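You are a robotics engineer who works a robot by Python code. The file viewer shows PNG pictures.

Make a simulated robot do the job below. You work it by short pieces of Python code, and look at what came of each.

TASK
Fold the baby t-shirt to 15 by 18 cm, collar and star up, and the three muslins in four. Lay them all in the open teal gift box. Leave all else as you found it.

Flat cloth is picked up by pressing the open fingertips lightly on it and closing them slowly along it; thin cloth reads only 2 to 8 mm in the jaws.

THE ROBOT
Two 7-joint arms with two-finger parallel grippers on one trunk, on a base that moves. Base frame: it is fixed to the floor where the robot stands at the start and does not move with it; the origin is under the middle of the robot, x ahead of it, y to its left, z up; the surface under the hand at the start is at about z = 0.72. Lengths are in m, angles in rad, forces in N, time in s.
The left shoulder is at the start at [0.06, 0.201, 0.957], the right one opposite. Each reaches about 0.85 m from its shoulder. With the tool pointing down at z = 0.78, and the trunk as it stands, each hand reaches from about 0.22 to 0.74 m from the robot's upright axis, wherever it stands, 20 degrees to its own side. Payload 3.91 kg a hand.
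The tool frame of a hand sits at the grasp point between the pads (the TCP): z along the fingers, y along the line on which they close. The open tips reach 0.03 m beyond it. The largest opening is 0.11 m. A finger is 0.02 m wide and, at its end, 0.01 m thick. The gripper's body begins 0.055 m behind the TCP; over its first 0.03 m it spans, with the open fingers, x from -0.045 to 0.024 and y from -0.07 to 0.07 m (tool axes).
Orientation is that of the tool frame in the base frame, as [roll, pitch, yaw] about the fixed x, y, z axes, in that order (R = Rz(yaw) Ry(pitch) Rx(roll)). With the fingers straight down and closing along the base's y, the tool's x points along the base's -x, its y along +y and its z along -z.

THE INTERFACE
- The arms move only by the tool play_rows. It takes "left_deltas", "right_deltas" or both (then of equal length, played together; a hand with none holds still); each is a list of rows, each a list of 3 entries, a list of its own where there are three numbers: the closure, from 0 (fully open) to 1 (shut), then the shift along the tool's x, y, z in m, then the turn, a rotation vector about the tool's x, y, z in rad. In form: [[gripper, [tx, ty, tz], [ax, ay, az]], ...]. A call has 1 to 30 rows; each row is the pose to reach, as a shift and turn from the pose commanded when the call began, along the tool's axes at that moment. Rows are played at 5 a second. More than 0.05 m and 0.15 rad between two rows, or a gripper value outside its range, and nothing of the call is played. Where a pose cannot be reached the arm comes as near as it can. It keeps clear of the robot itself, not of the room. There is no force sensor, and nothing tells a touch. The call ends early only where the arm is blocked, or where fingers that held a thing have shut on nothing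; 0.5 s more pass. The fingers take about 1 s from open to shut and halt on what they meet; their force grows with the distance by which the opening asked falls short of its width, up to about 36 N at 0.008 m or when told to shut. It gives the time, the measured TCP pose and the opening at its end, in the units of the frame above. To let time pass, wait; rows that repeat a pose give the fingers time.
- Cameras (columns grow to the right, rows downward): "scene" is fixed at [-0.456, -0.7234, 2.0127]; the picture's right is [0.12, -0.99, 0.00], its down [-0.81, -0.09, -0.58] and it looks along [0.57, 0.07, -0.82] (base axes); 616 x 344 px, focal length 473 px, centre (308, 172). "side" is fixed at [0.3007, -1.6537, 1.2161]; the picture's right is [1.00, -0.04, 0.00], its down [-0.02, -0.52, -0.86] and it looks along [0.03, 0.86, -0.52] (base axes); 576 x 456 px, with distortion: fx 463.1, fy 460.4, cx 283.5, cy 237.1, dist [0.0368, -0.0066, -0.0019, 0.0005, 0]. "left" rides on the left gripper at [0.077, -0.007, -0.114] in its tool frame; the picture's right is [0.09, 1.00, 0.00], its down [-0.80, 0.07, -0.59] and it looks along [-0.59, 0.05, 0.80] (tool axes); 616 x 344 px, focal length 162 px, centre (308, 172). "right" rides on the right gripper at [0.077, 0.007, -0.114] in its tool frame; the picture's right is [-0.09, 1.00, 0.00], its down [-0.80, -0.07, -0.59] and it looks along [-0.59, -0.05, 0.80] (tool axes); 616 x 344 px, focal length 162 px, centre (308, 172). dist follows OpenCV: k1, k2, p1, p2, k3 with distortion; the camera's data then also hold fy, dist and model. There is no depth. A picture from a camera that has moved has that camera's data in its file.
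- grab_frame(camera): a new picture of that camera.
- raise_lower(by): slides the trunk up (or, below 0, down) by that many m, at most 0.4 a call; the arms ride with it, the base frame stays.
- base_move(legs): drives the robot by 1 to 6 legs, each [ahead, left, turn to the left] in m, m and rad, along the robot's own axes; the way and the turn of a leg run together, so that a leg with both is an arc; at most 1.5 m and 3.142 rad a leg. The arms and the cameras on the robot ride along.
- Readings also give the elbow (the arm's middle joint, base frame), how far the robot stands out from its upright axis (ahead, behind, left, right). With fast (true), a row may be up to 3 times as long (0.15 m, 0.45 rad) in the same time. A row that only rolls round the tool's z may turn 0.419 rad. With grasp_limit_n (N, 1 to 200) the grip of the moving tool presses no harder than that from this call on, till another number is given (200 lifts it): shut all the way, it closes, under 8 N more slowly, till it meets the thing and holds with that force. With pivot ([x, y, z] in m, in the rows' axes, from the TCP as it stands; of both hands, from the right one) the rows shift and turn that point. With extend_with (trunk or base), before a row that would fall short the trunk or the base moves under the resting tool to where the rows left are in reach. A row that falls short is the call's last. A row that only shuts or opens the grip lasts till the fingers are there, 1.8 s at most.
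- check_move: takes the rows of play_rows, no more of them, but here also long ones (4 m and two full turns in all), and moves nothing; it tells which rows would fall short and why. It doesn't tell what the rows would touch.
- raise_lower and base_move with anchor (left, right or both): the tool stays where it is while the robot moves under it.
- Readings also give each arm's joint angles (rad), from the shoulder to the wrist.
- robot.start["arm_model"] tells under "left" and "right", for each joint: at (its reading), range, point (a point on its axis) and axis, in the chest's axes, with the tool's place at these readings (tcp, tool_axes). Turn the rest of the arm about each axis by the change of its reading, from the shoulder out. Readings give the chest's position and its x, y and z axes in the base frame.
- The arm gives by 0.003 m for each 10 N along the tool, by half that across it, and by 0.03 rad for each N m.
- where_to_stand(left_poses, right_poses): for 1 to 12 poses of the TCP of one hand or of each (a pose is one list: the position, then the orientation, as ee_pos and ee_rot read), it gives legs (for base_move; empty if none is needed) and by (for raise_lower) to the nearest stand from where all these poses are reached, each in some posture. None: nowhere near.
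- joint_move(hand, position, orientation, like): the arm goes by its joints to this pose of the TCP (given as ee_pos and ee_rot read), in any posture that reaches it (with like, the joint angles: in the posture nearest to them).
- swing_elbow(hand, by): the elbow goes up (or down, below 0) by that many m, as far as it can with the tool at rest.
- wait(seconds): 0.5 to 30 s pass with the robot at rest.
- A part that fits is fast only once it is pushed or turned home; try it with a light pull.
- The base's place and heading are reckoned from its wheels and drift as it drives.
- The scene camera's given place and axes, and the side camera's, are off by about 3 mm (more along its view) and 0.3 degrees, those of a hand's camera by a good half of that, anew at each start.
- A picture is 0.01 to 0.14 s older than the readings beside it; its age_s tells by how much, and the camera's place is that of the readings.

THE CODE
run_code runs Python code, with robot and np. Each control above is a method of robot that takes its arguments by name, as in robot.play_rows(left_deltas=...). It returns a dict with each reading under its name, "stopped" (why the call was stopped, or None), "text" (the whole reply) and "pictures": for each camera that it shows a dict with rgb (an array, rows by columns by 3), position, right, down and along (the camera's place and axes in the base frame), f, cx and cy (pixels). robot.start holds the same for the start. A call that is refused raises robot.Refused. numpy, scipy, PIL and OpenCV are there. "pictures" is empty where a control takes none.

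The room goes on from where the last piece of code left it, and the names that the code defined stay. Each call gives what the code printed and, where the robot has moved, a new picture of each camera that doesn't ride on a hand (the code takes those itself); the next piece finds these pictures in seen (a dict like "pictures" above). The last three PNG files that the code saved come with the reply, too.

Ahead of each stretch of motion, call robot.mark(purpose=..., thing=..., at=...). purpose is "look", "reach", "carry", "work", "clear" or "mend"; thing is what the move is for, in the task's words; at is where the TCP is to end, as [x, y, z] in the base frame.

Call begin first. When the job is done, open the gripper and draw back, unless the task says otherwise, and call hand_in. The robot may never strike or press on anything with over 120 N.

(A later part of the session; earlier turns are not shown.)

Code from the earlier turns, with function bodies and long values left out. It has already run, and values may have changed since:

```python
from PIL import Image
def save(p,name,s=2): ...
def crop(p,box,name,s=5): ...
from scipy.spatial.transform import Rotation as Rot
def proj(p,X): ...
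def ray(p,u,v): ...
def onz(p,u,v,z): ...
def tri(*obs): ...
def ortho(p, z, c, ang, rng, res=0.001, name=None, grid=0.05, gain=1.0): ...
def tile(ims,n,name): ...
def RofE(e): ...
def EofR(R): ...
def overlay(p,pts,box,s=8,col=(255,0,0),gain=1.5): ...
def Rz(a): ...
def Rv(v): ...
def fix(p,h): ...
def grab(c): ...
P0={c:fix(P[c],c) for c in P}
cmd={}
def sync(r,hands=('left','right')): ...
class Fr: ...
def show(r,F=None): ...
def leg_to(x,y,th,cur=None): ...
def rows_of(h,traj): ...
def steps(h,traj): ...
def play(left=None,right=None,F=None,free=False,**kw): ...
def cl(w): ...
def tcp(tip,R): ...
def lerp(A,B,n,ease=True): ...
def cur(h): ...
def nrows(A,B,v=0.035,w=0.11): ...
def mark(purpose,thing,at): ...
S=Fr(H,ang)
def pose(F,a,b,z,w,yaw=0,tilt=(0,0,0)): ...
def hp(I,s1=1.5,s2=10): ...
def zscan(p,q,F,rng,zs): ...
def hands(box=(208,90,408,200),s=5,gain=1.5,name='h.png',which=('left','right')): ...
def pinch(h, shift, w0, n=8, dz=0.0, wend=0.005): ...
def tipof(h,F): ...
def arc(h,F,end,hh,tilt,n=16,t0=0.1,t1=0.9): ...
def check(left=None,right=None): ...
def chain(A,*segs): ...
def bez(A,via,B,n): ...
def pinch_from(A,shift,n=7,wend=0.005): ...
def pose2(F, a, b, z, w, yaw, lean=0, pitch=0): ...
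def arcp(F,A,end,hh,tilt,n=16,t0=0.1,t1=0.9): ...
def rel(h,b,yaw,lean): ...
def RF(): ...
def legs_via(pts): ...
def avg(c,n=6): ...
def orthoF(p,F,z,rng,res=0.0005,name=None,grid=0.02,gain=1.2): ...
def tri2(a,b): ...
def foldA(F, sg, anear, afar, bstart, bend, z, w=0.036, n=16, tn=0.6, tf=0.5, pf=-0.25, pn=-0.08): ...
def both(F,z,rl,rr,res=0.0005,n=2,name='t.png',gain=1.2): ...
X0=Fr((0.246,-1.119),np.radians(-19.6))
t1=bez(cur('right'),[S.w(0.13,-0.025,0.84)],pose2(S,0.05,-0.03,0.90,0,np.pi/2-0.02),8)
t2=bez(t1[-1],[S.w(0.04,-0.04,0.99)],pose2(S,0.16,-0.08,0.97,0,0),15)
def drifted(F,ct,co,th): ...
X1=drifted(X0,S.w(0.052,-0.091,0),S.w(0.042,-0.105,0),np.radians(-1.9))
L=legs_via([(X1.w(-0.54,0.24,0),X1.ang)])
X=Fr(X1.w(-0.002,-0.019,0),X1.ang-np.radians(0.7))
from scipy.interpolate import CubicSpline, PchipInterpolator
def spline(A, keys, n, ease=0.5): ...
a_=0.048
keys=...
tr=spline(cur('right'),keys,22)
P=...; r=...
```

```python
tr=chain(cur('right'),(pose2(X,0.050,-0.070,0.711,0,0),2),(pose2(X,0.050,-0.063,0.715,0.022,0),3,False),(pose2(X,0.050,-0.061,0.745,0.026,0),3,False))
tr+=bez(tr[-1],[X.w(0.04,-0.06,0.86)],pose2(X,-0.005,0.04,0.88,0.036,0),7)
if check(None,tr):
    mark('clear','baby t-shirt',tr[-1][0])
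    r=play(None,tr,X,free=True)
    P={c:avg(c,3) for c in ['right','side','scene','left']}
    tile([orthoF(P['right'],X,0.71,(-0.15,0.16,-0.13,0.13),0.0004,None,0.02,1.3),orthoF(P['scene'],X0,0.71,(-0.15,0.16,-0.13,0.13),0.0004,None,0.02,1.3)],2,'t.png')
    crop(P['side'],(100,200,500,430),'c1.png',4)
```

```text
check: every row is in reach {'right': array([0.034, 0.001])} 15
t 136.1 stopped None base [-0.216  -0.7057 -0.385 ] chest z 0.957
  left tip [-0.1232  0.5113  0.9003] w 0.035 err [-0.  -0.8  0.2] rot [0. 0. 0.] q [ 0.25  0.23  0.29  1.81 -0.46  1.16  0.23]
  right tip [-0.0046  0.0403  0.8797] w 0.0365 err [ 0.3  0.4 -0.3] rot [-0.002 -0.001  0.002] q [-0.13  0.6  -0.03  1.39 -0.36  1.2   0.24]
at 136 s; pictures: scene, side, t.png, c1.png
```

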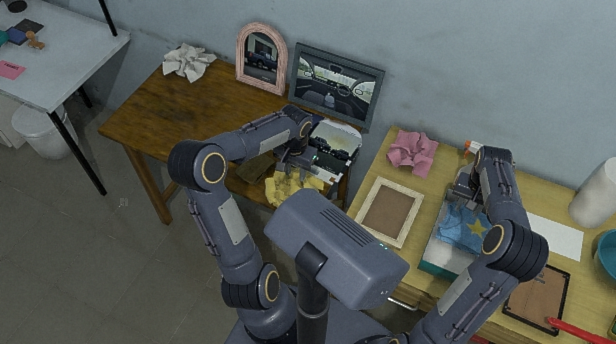

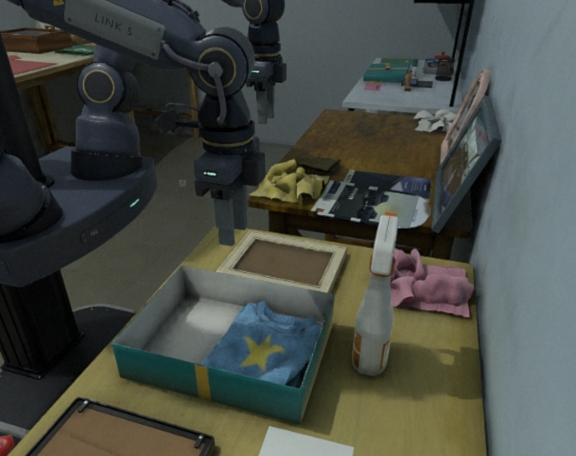

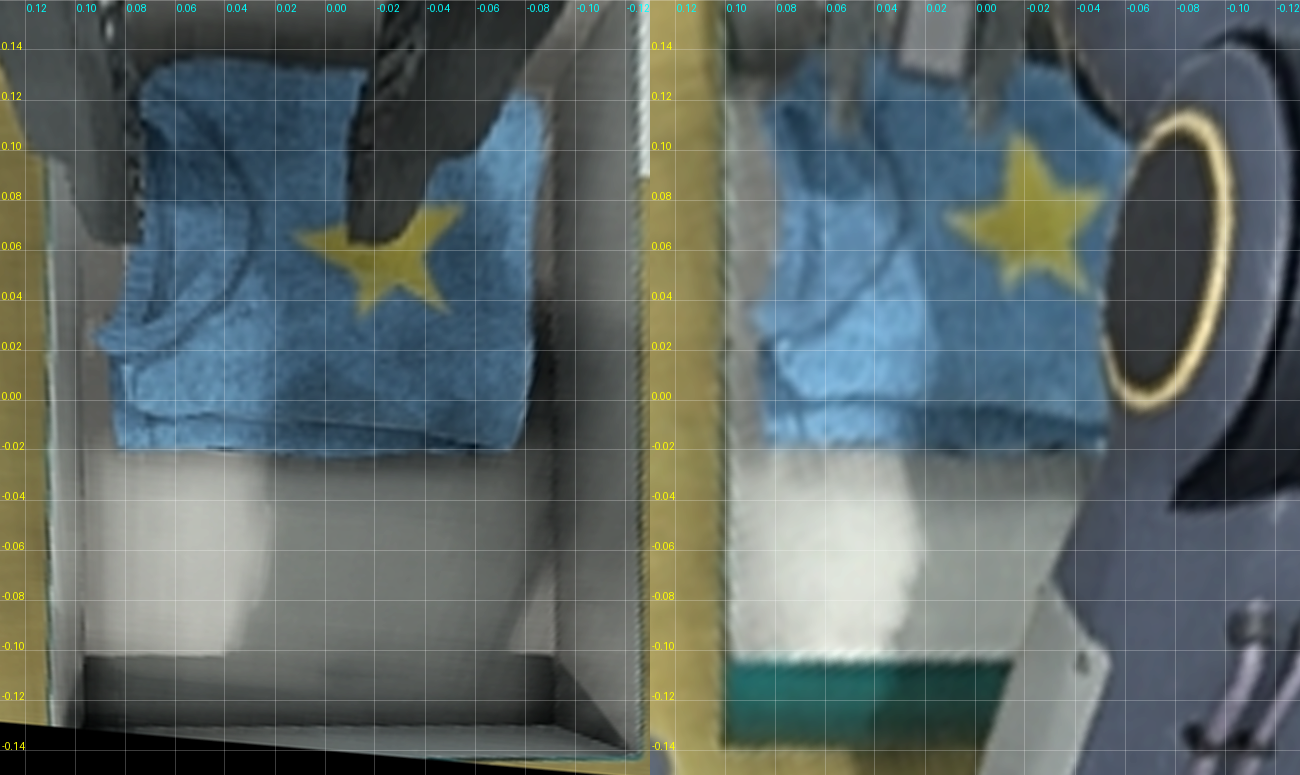

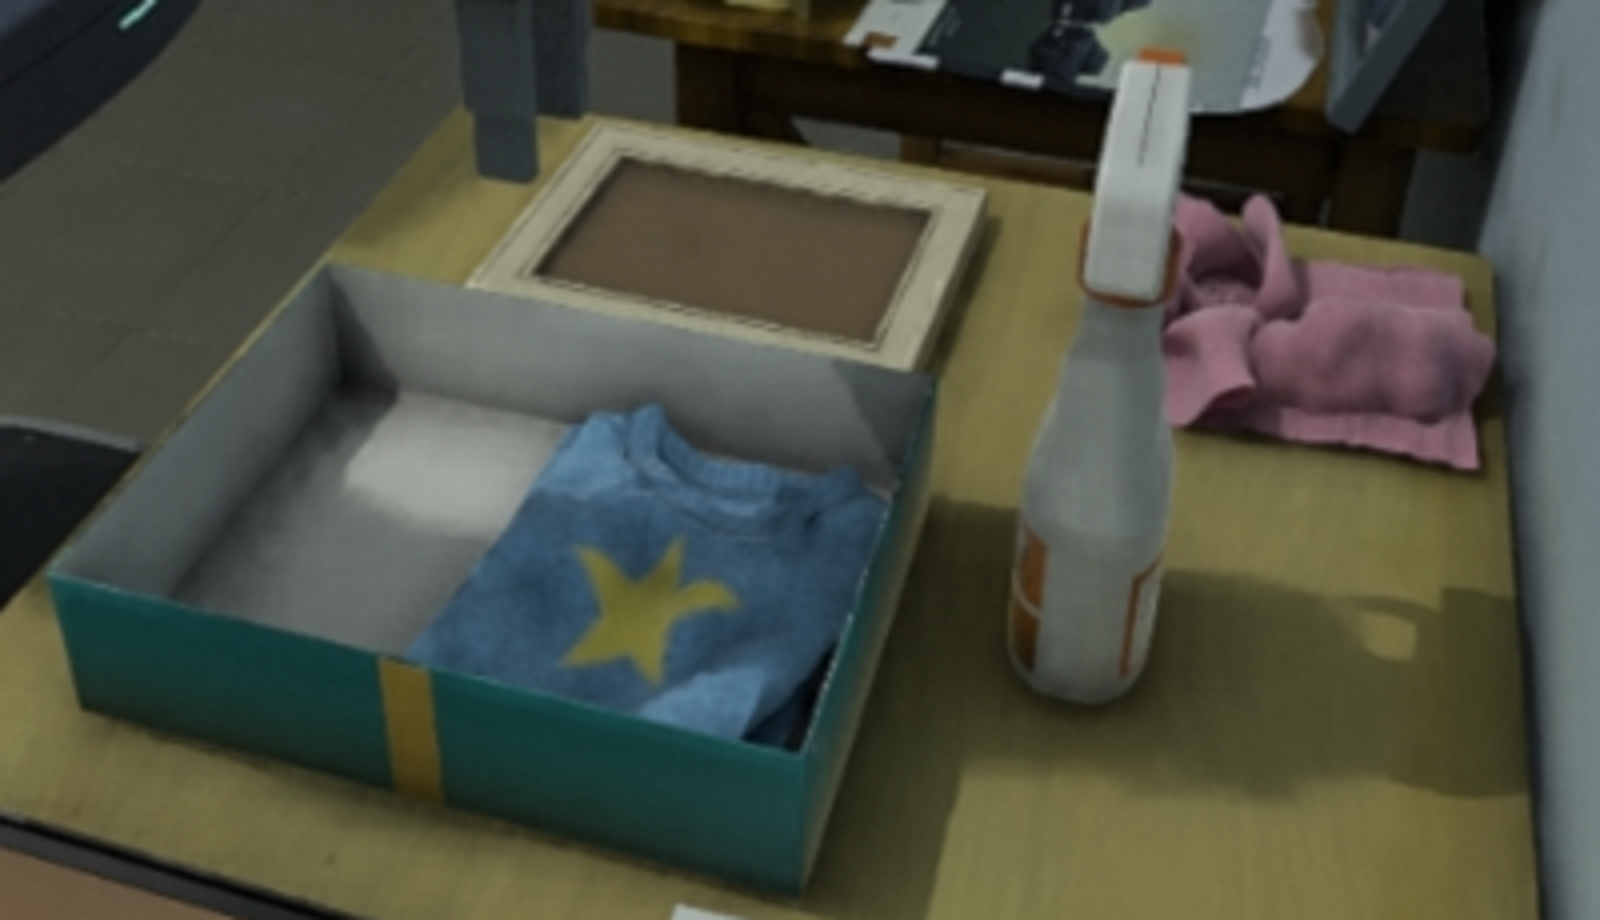

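```python
for nm,sc,sd in [('nozzle',(1398,432),(1172,640)),('head back',(1486,452),(1168,655))]:
    Y,e=tri((P0['scene'],sc[0]/3,sc[1]/3),(P0['side'],sd[0]/3,sd[1]/3)); print(nm,np.round(X0.l(Y),3),e)
print('bottle foot',np.round(X0.l(onz(P0['side'],1112/3,1100/3,0.695)),3))
print('wall',np.round(X0.l(onz(P0['side'],1418/3,800/3,0.693)),3))
a=Image.fromarray(P['scene']['rgb']).crop((378,120,448,190)).resize((840,840),Image.LANCZOS)
b=Image.fromarray(P['side']['rgb']).crop((385,235,485,335)).resize((840,840),Image.LANCZOS)
tile([a,b],2,'c1.png')
orthoF(P['right'],X,0.70,(0.1,0.4,0.1,0.42),0.0004,'t.png',0.02,1.3)
```

```text
nozzle [0.203 0.104 0.911] [array([-0. ,  0.2]), array([ 0.3, -0.2])]
head back [0.201 0.025 0.939] [array([ 0. , -2.4]), array([-4.8,  3.4])]
bottle foot [0.208 0.021 0.695]
wall [0.36  0.346 0.693]
at 136 s; pictures: c1.png, t.png
```

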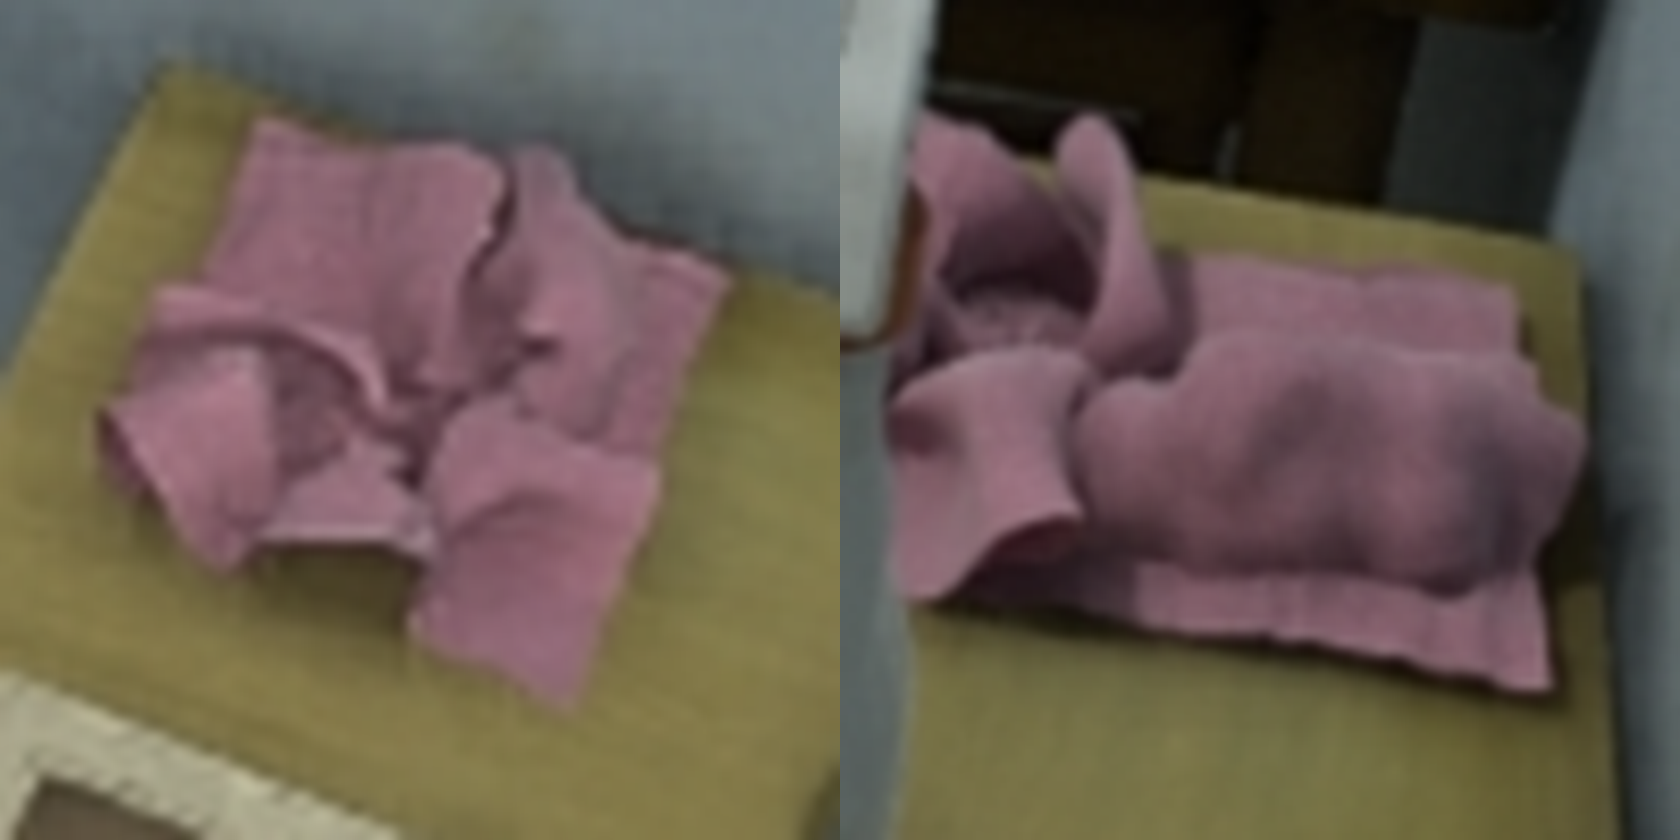

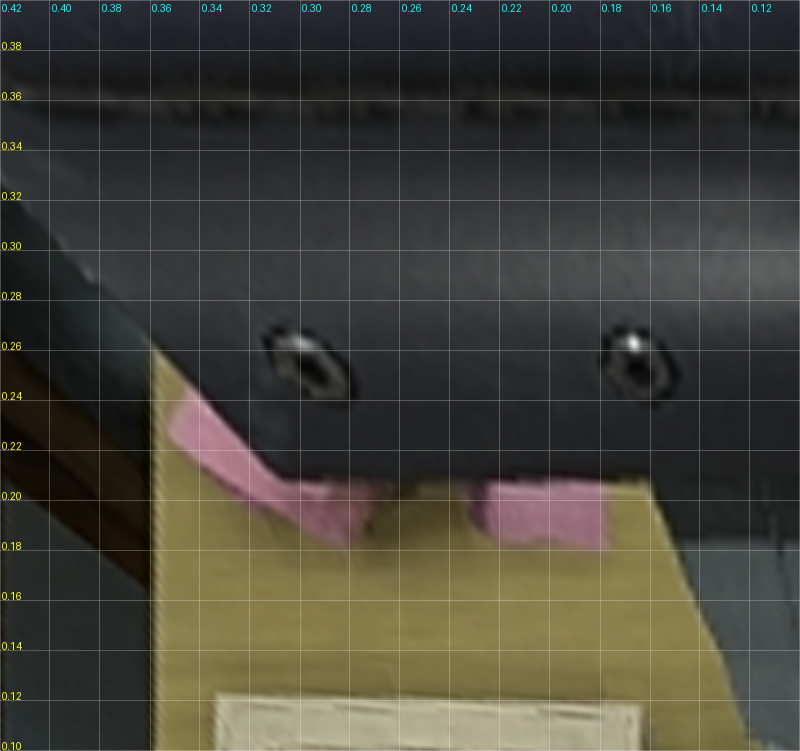

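```python
gR=pose2(X,0.175,0.195,0.775,0.036,0,0,-0.38); gL=pose2(X,0.15,0.385,0.81,0.036,0,0,-0.38)
tr=bez(cur('right'),[X.w(0.02,0.19,0.88),X.w(0.08,0.2,0.83)],gR,11); tl=lerp(cur('left'),gL,11)
if check(tl,tr):
    mark('reach','pink muslin',X.w(0.185,0.195,0.725))
    r=play(tl,tr,X,free=True)
    P={c:avg(c,3) for c in ['right','left']}
    hands((158,60,458,220),4,1.3)
    tile([orthoF(P[c],X,0.70,(0.12,0.4,0.12,0.42),0.0004,None,0.02,1.3) for c in ('left','right')],2,'t.png')
```

```text
check: every row is in reach {'left': array([0.036, 0.044]), 'right': array([0.032, 0.044])} 11
t 138.8 stopped None base [-0.216  -0.7057 -0.385 ] chest z 0.957
  left tip [0.1502 0.3842 0.8105] w 0.035 err [ 0.2 -0.8  0.5] rot [-0.  0. -0.] q [-0.04  0.95  0.21  1.13 -0.76  0.85  0.52]
  right tip [0.1742 0.1953 0.7746] w 0.0365 err [-0.8  0.3 -0.4] rot [ 0.002  0.    -0.002] q [-0.3   1.17 -0.06  0.9  -0.5   0.84  0.51]
at 139 s; pictures: scene, side, h.png, t.png
```

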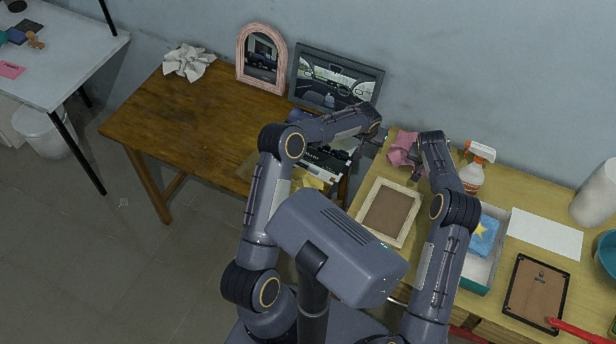

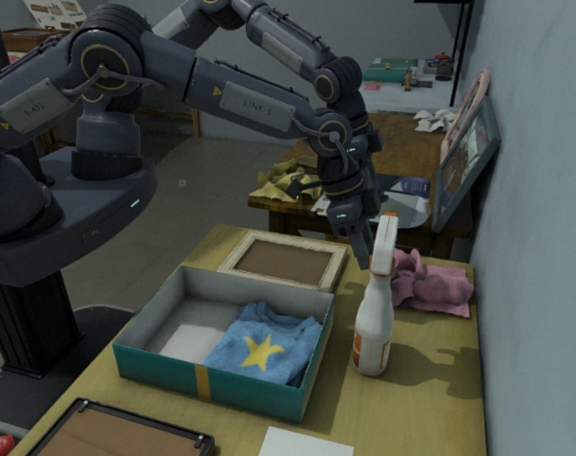

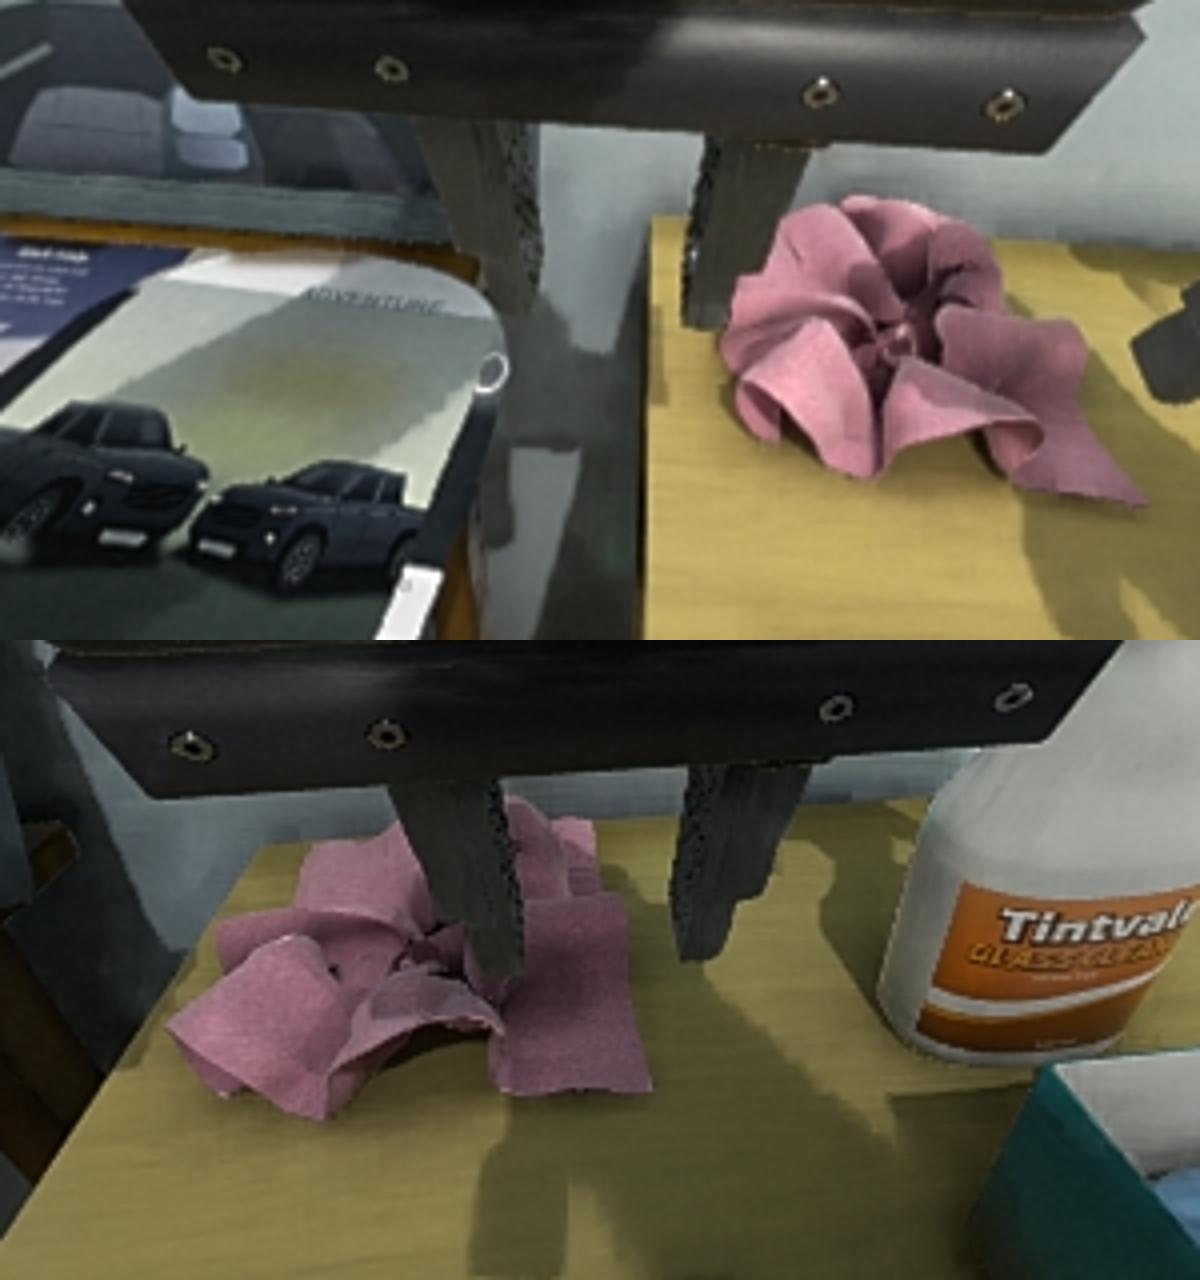

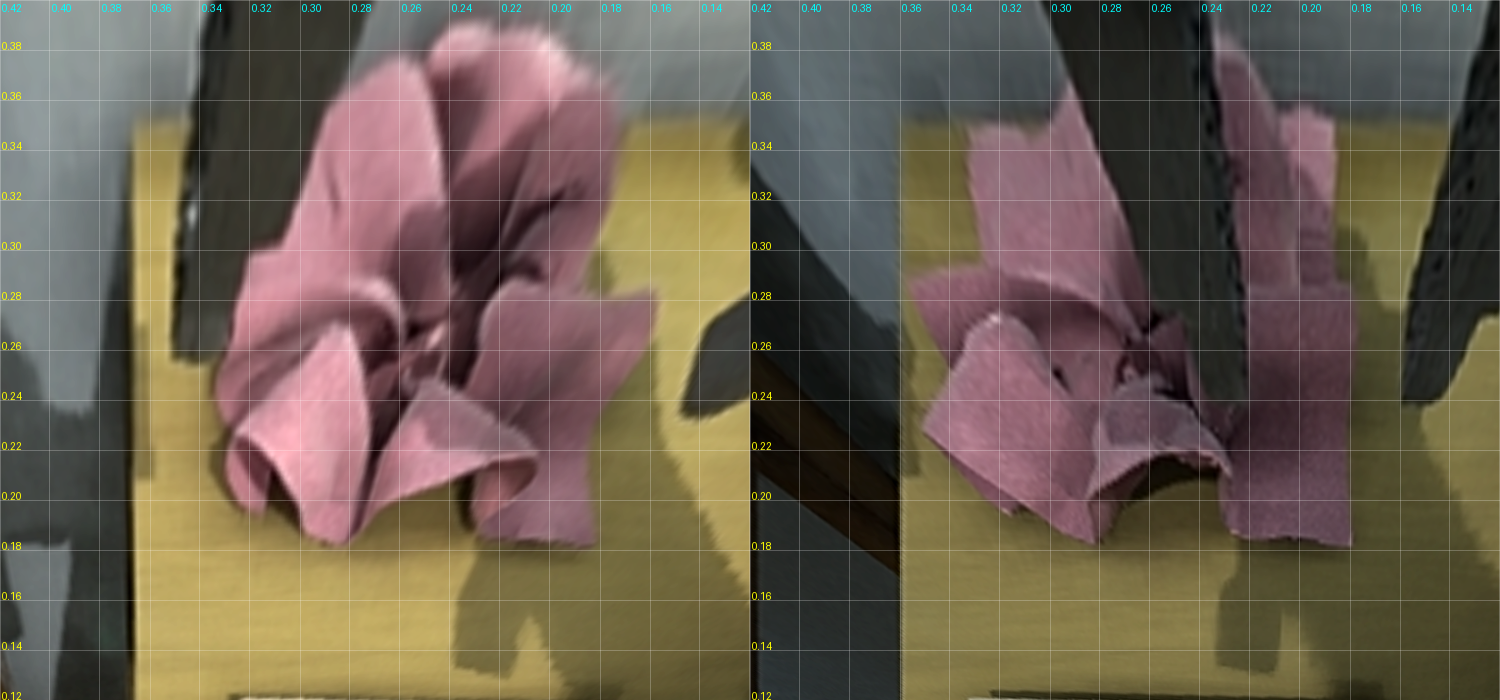

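```python
def errz(r,h): return r[h+'_ee_pos'][2]-cmd[h][0][2]
g1=pose2(X,0.199,0.203,0.707,0.036,0,0,-0.38)
tr=bez(cur('right'),[g1[0]+[0,0,0.04]],g1,6)
if check(None,tr):
    r=play(None,tr,X)
    if errz(r,'right')<0.0015:
        g2=pose2(X,0.199,0.203,0.6957,0.036,0,0,-0.38)
        r=play(None,lerp(cur('right'),g2,2),X)
    P['right']=grab('right');P['left']=grab('left')
    hands((158,60,458,220),4,1.3)
```

```text
check: every row is in reach {'right': array([0.015, 0.   ])} 6
t 141.2 stopped None base [-0.216  -0.7057 -0.385 ] chest z 0.957
  left tip [0.15   0.3846 0.8103] w 0.035 err [-0.2  0.5 -0.2] rot [0. 0. 0.] q [-0.04  0.95  0.21  1.13 -0.76  0.85  0.52]
  right tip [0.1994 0.2033 0.7079] w 0.0365 err [0.4 0.2 0.9] rot [0.001 0.001 0.   ] q [-0.25  1.38 -0.06  0.69 -0.49  0.83  0.48]
t 141.9 stopped None base [-0.216  -0.7057 -0.385 ] chest z 0.957
  left tip [0.1497 0.3846 0.8109] w 0.035 err [-0.5  0.4  0.3] rot [-0.001 -0.002 -0.   ] q [-0.04  0.95  0.21  1.13 -0.76  0.85  0.52]
  right tip [0.2    0.2031 0.7002] w 0.0365 err [0.9 0.  4.4] rot [ 0.001 -0.002 -0.002] q [-0.25  1.39 -0.06  0.68 -0.49  0.82  0.48]
at 142 s; pictures: scene, side, h.png
```

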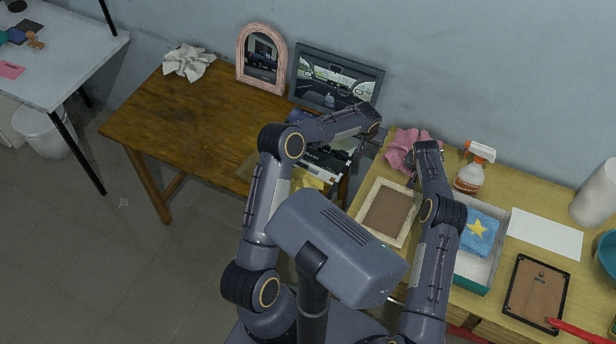

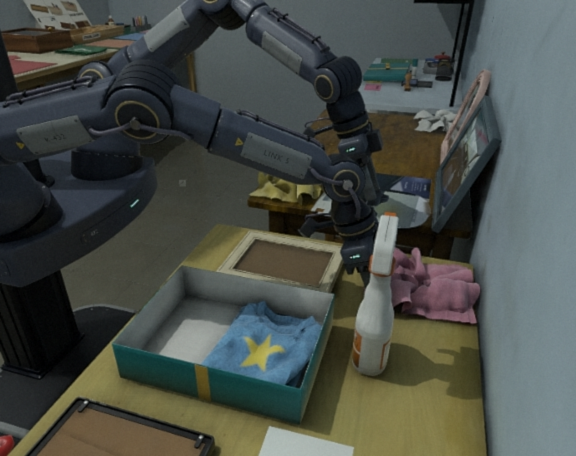

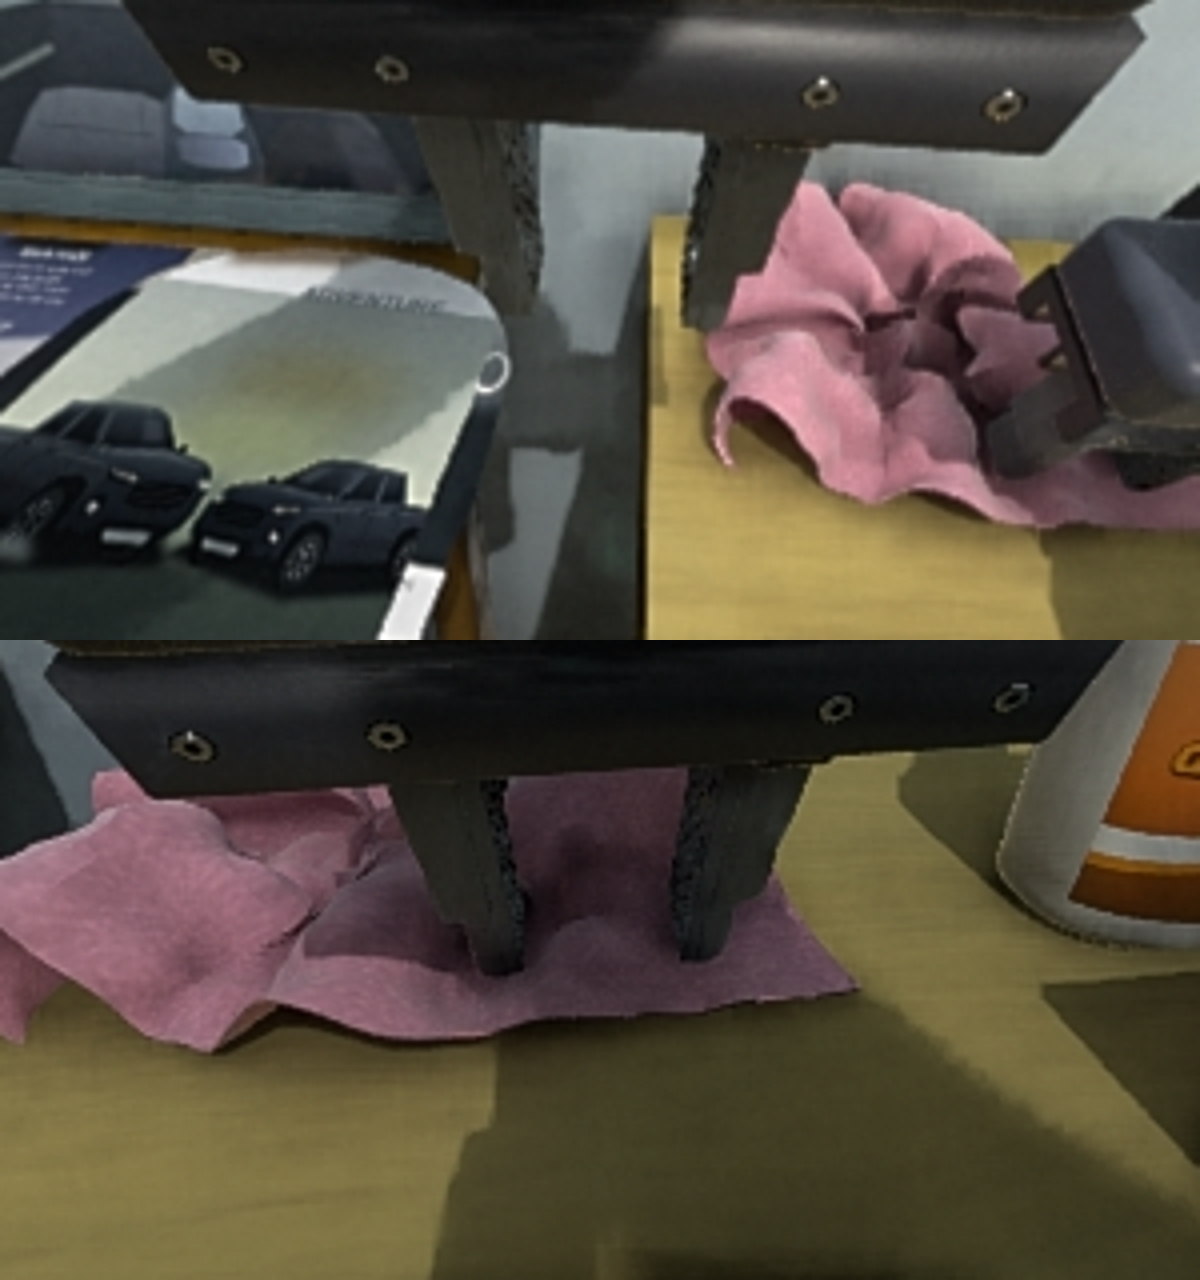

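```python
P={c:avg(c,3) for c in ['right','left','scene']}
tile([orthoF(P[c],X,0.696,(0.12,0.4,0.10,0.42),0.0004,None,0.02,1.3) for c in ('left','right')],2,'t.png')
Image.fromarray(P['scene']['rgb']).crop((378,120,448,190)).resize((700,700),Image.LANCZOS).save('c1.png')
def rot(p,u,v,box=(158,60,458,220),s=4): return (p,box[2]-u/s,box[3]-v/s)
Y,e=tri(rot(P['left'],731,467),rot(P['right'],22,1043-640)); print(np.round(X.l(Y),4),e)
Y,e=tri(rot(P['left'],872,502),rot(P['right'],213,1051-640)); print(np.round(X.l(Y),4),e)
```

```text
[0.1874 0.3337 0.6921] [array([ 0. , -0.1]), array([-0. ,  0.1])]
[0.1739 0.2844 0.6984] [array([-0. ,  0.2]), array([ 0.1, -0.4])]
at 142 s; pictures: t.png, c1.png
```

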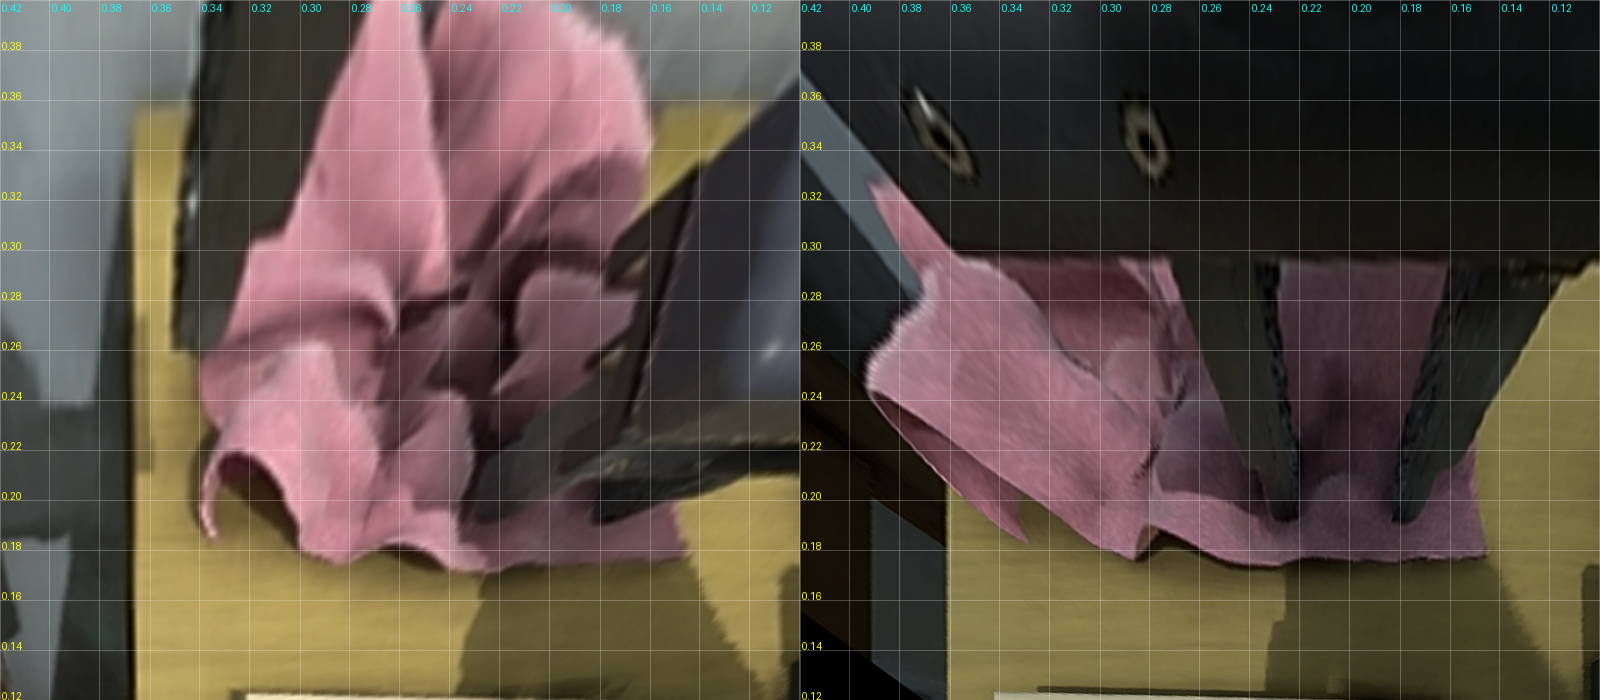

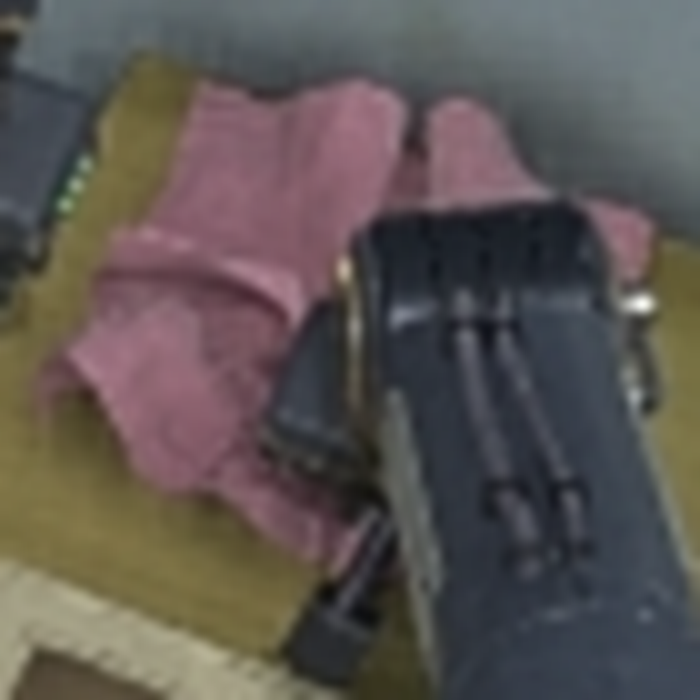

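```python
xa=X.R[:,0]; xb=X.R[:,1]
g1=pose2(X,0.197,0.195,0.709,0.032,0,0,-0.38); g2=pose2(X,0.196,0.169,0.707,0.032,0,0,-0.38); g3=pose2(X,0.196,0.168,0.6980,0.032,0,0,-0.38)
tr=chain(cur('right'),(g1,2,False),(g2,2,False),(g3,2))+[g3]+pinch_from(g3,xb*0.3,8)
if check(None,tr):
    r=play(None,tr,X)
    hands((158,60,458,220),4,1.3,which=('right',),name='c1.png')
    if r['right_grip_width']>0.001:
        mark('work','pink muslin',X.w(0.09,0.11,0.83))
        tr=spline(cur('right'),[pose2(X,0.185,0.172,0.725,0,0,0,-0.38),pose2(X,0.135,0.155,0.785,0,0,0,-0.3),pose2(X,0.095,0.105,0.80,0,0,0,-0.2)],10)
        if check(None,tr):
            r=play(None,tr,X,free=True)
            hands((108,20,508,220),3,1.3)
            orthoF(P['left'],X,0.696,(0.08,0.4,0.10,0.42),0.0004,'t.png',0.02,1.3)
```

```text
check: every row is in reach {'right': array([0.013, 0.   ])} 16
t 151.5 stopped None base [-0.216  -0.7057 -0.385 ] chest z 0.957
  left tip [0.1499 0.3845 0.8104] w 0.035 err [-0.2  0.3 -0.1] rot [ 0.002 -0.001  0.001] q [-0.04  0.95  0.21  1.13 -0.76  0.85  0.52]
  right tip [0.1964 0.1715 0.7003] w 0.002 err [ 0.3 -0.4  2.2] rot [-0.005 -0.002 -0.003] q [-0.21  1.33 -0.07  0.78 -0.49  0.76  0.45]
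check: every row is in reach {'right': array([0.023, 0.029])} 10
t 153.9 stopped None base [-0.216  -0.7057 -0.385 ] chest z 0.957
  left tip [0.15   0.3844 0.8104] w 0.035 err [-0.2  0.1 -0.1] rot [ 0.002 -0.001  0.001] q [-0.04  0.95  0.21  1.13 -0.76  0.85  0.52]
  right tip [0.0951 0.1048 0.8016] w 0.002 err [ 0.2 -0.4  1.6] rot [0.007 0.003 0.003] q [-0.16  0.9  -0.01  1.2  -0.45  0.94  0.37]
at 154 s; pictures: scene, side, c1.png, h.png, t.png
```

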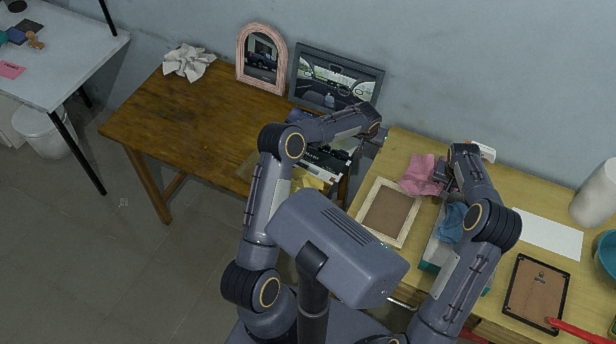

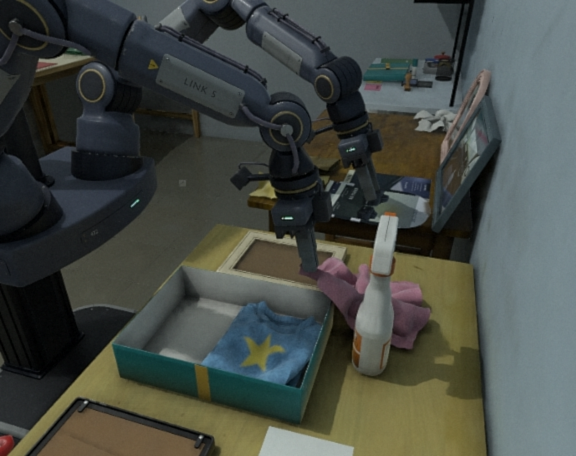

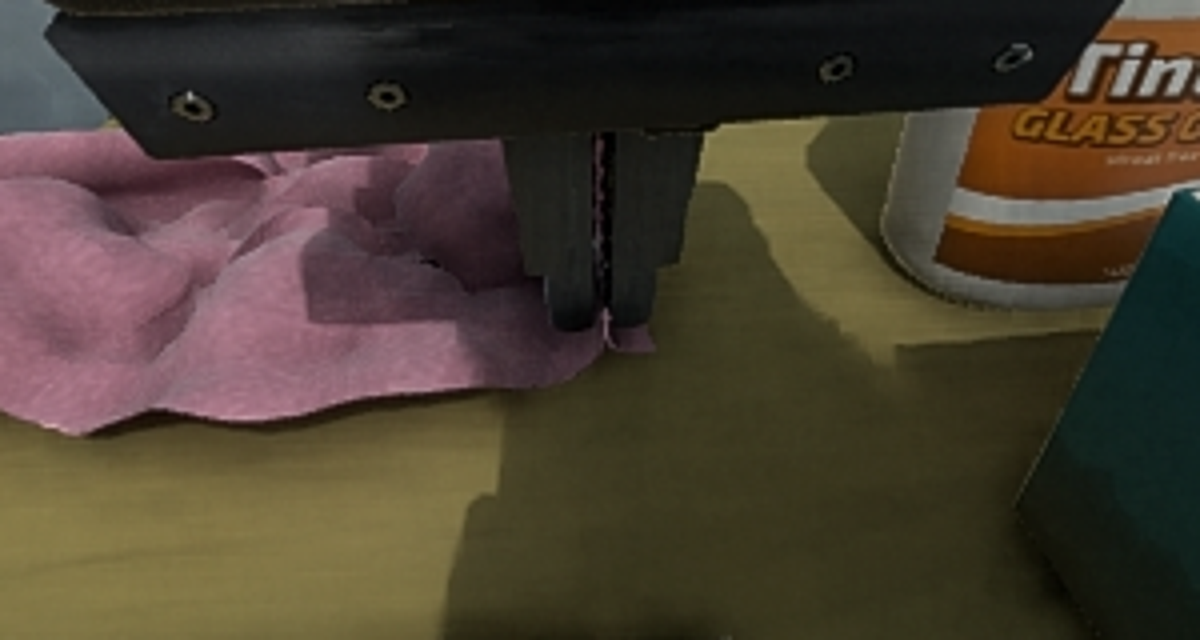

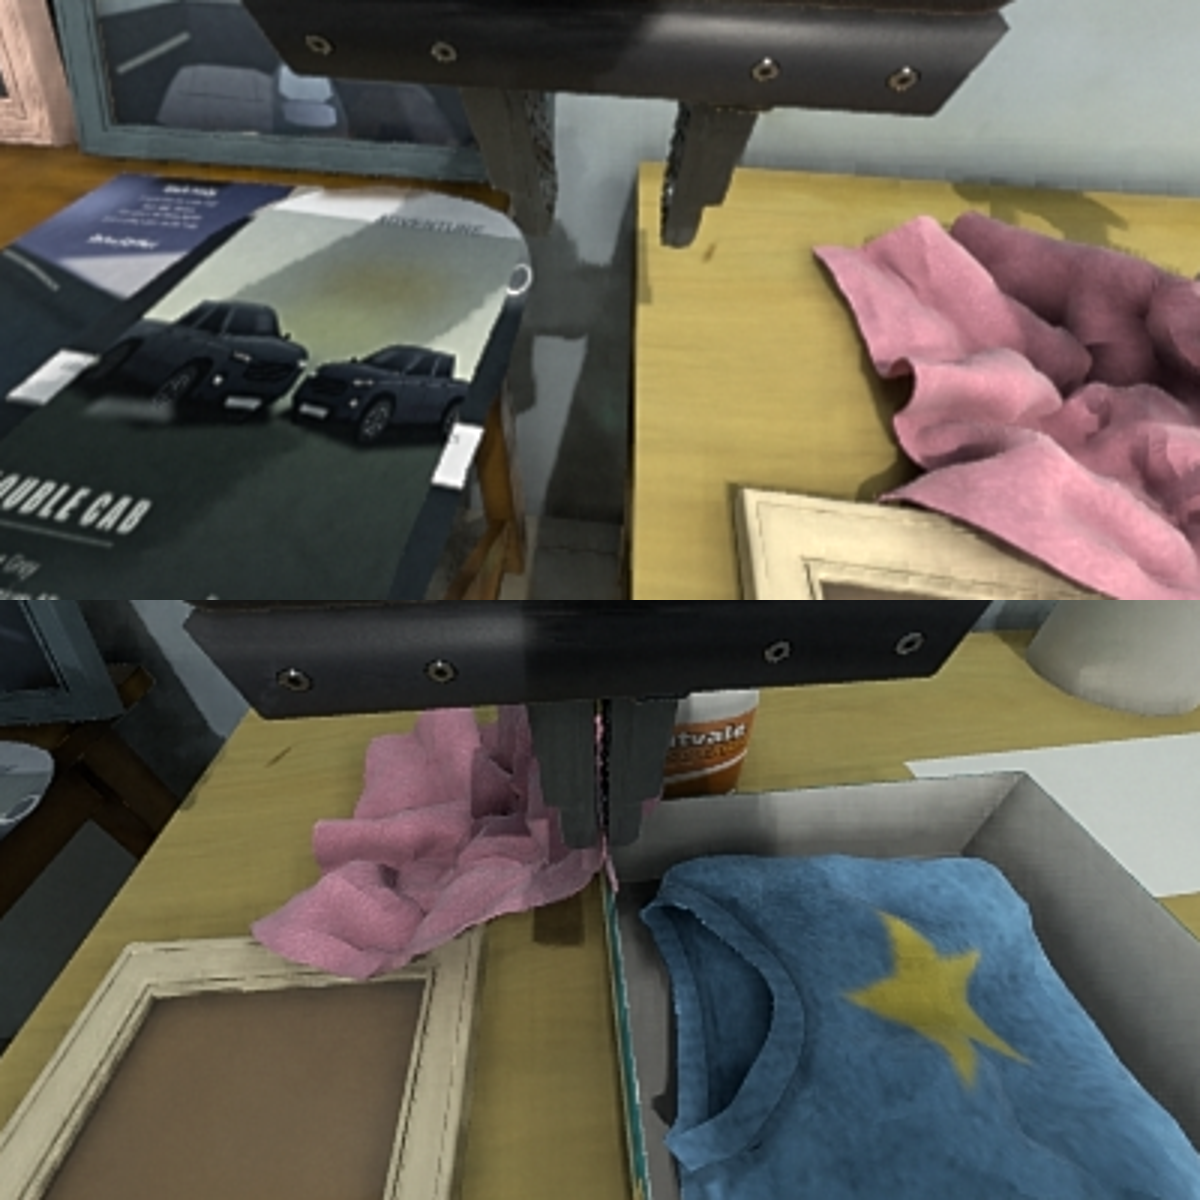

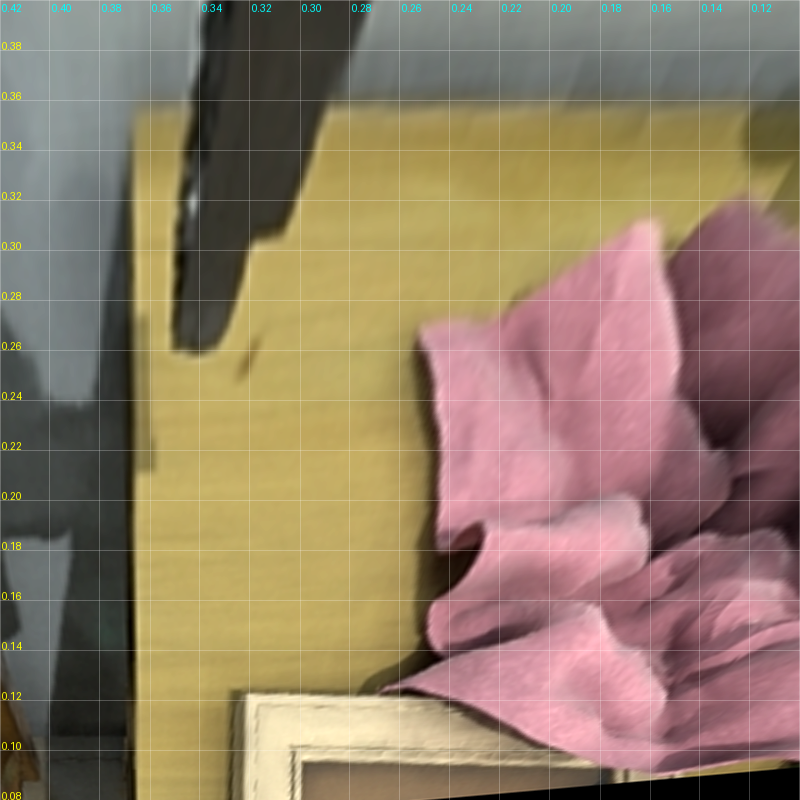

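```python
P={c:avg(c,3) for c in ['right','left','scene','side']}
bx=(108,20,508,220)
for nm,l,rr in [('corner',(878,498),(250,930-600)),('far-left',(813,248),(372,738-600))]:
    Y,e=tri(rot(P['left'],*l,bx,3),rot(P['right'],*rr,bx,3)); print(nm,np.round(X.l(Y),4),e)
def zoom(h,box,s,gain=1.3):
    # box in the picture turned upright
    im=Image.fromarray(np.clip(P[h]['rgb']*gain,0,255).astype(np.uint8)).rotate(180).crop(box); return im.resize((im.width*s,im.height*s),Image.LANCZOS)
tile([zoom('left',(370,240,550,344),6),zoom('right',(170,170,350,274),6)],1,'c1.png')
print('frame',[np.round(X.l(tri(rot(P['left'],*l,bx,3),rot(P['right'],*rr,bx,3))[0]),4) for l,rr in [((743,488),(133,942-600))]])
```

```text
corner [0.1202 0.2729 0.7062] [array([0. , 0.5]), array([ 0. , -0.4])]
far-left [0.2653 0.2543 0.6995] [array([-0. ,  0.1]), array([-0. , -0.1])]
frame [array([0.1182, 0.3247, 0.7079])]
at 154 s; pictures: c1.png
```

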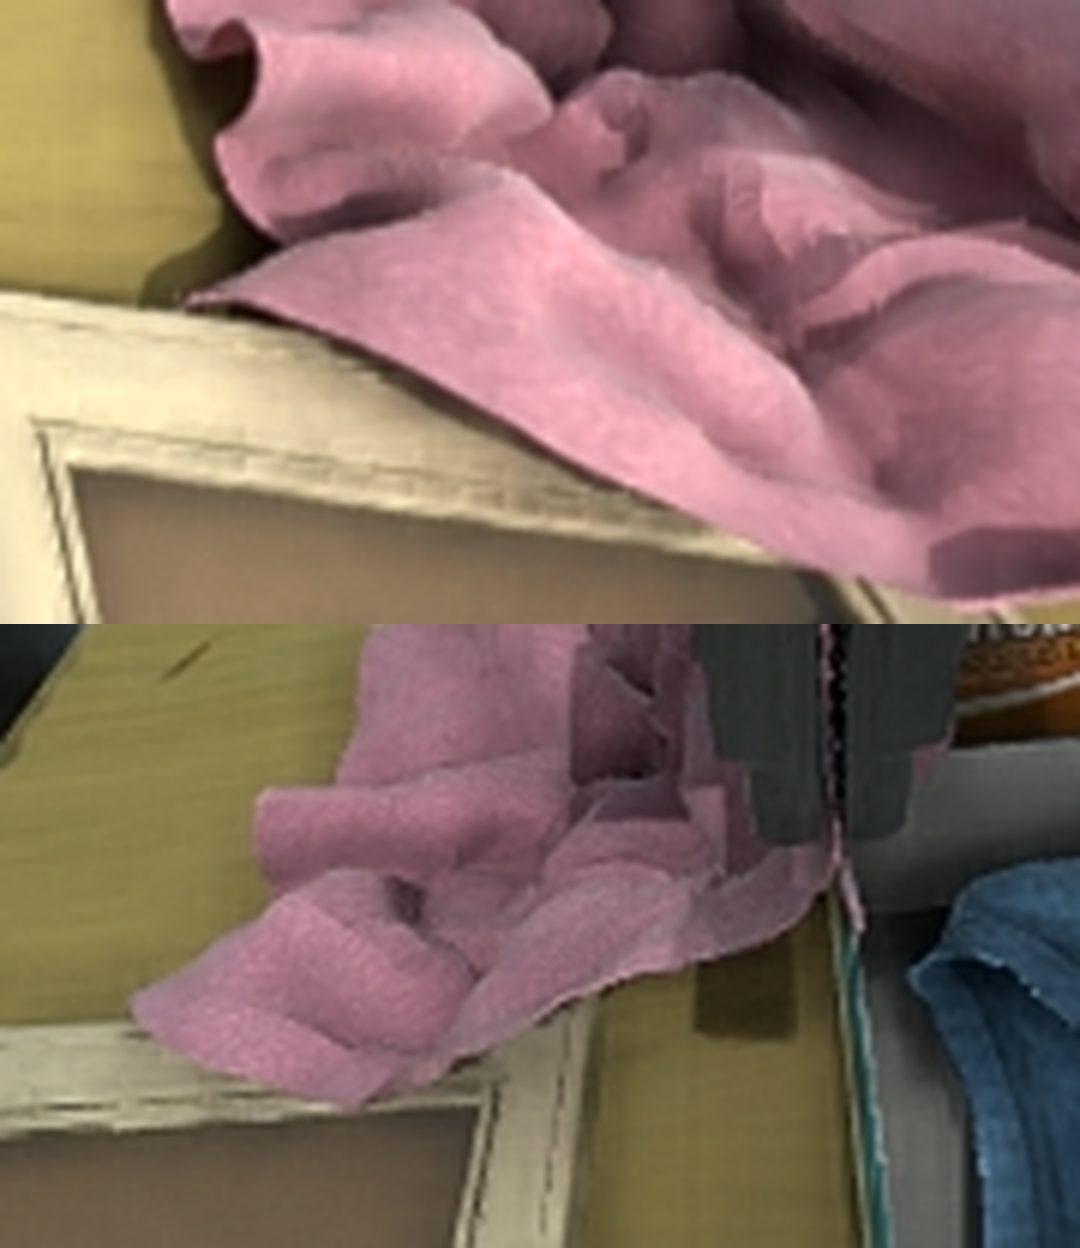

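```python
g1=pose2(X,0.119,0.252,0.750,0.034,-np.pi/2,-0.2)
tl=bez(cur('left'),[X.w(0.12,0.31,0.83)],g1,14)
g2=pose2(X,0.119,0.252,0.7125,0.034,-np.pi/2,-0.2)
if check(tl+lerp(g1,g2,3)):
    mark('reach','pink muslin',g2[0])
    r=play(tl+lerp(g1,g2,4),None,X)
    hands((178,70,438,210),4,1.3)
```

```text
check: every row is in reach {'left': array([0.016, 0.144])} 17
t 157.9 stopped None base [-0.216  -0.7057 -0.385 ] chest z 0.957
  left tip [0.1191 0.2517 0.7144] w 0.035 err [ 0.1 -0.3  1.9] rot [ 0.001 -0.    -0.   ] q [-0.05  1.4   0.56  0.66 -0.74  1.24 -1.11]
  right tip [0.0951 0.1047 0.8015] w 0.002 err [ 0.  -0.1 -0.1] rot [-0.002  0.001 -0.   ] q [-0.16  0.9  -0.01  1.2  -0.45  0.94  0.38]
at 158 s; pictures: scene, side, h.png
```

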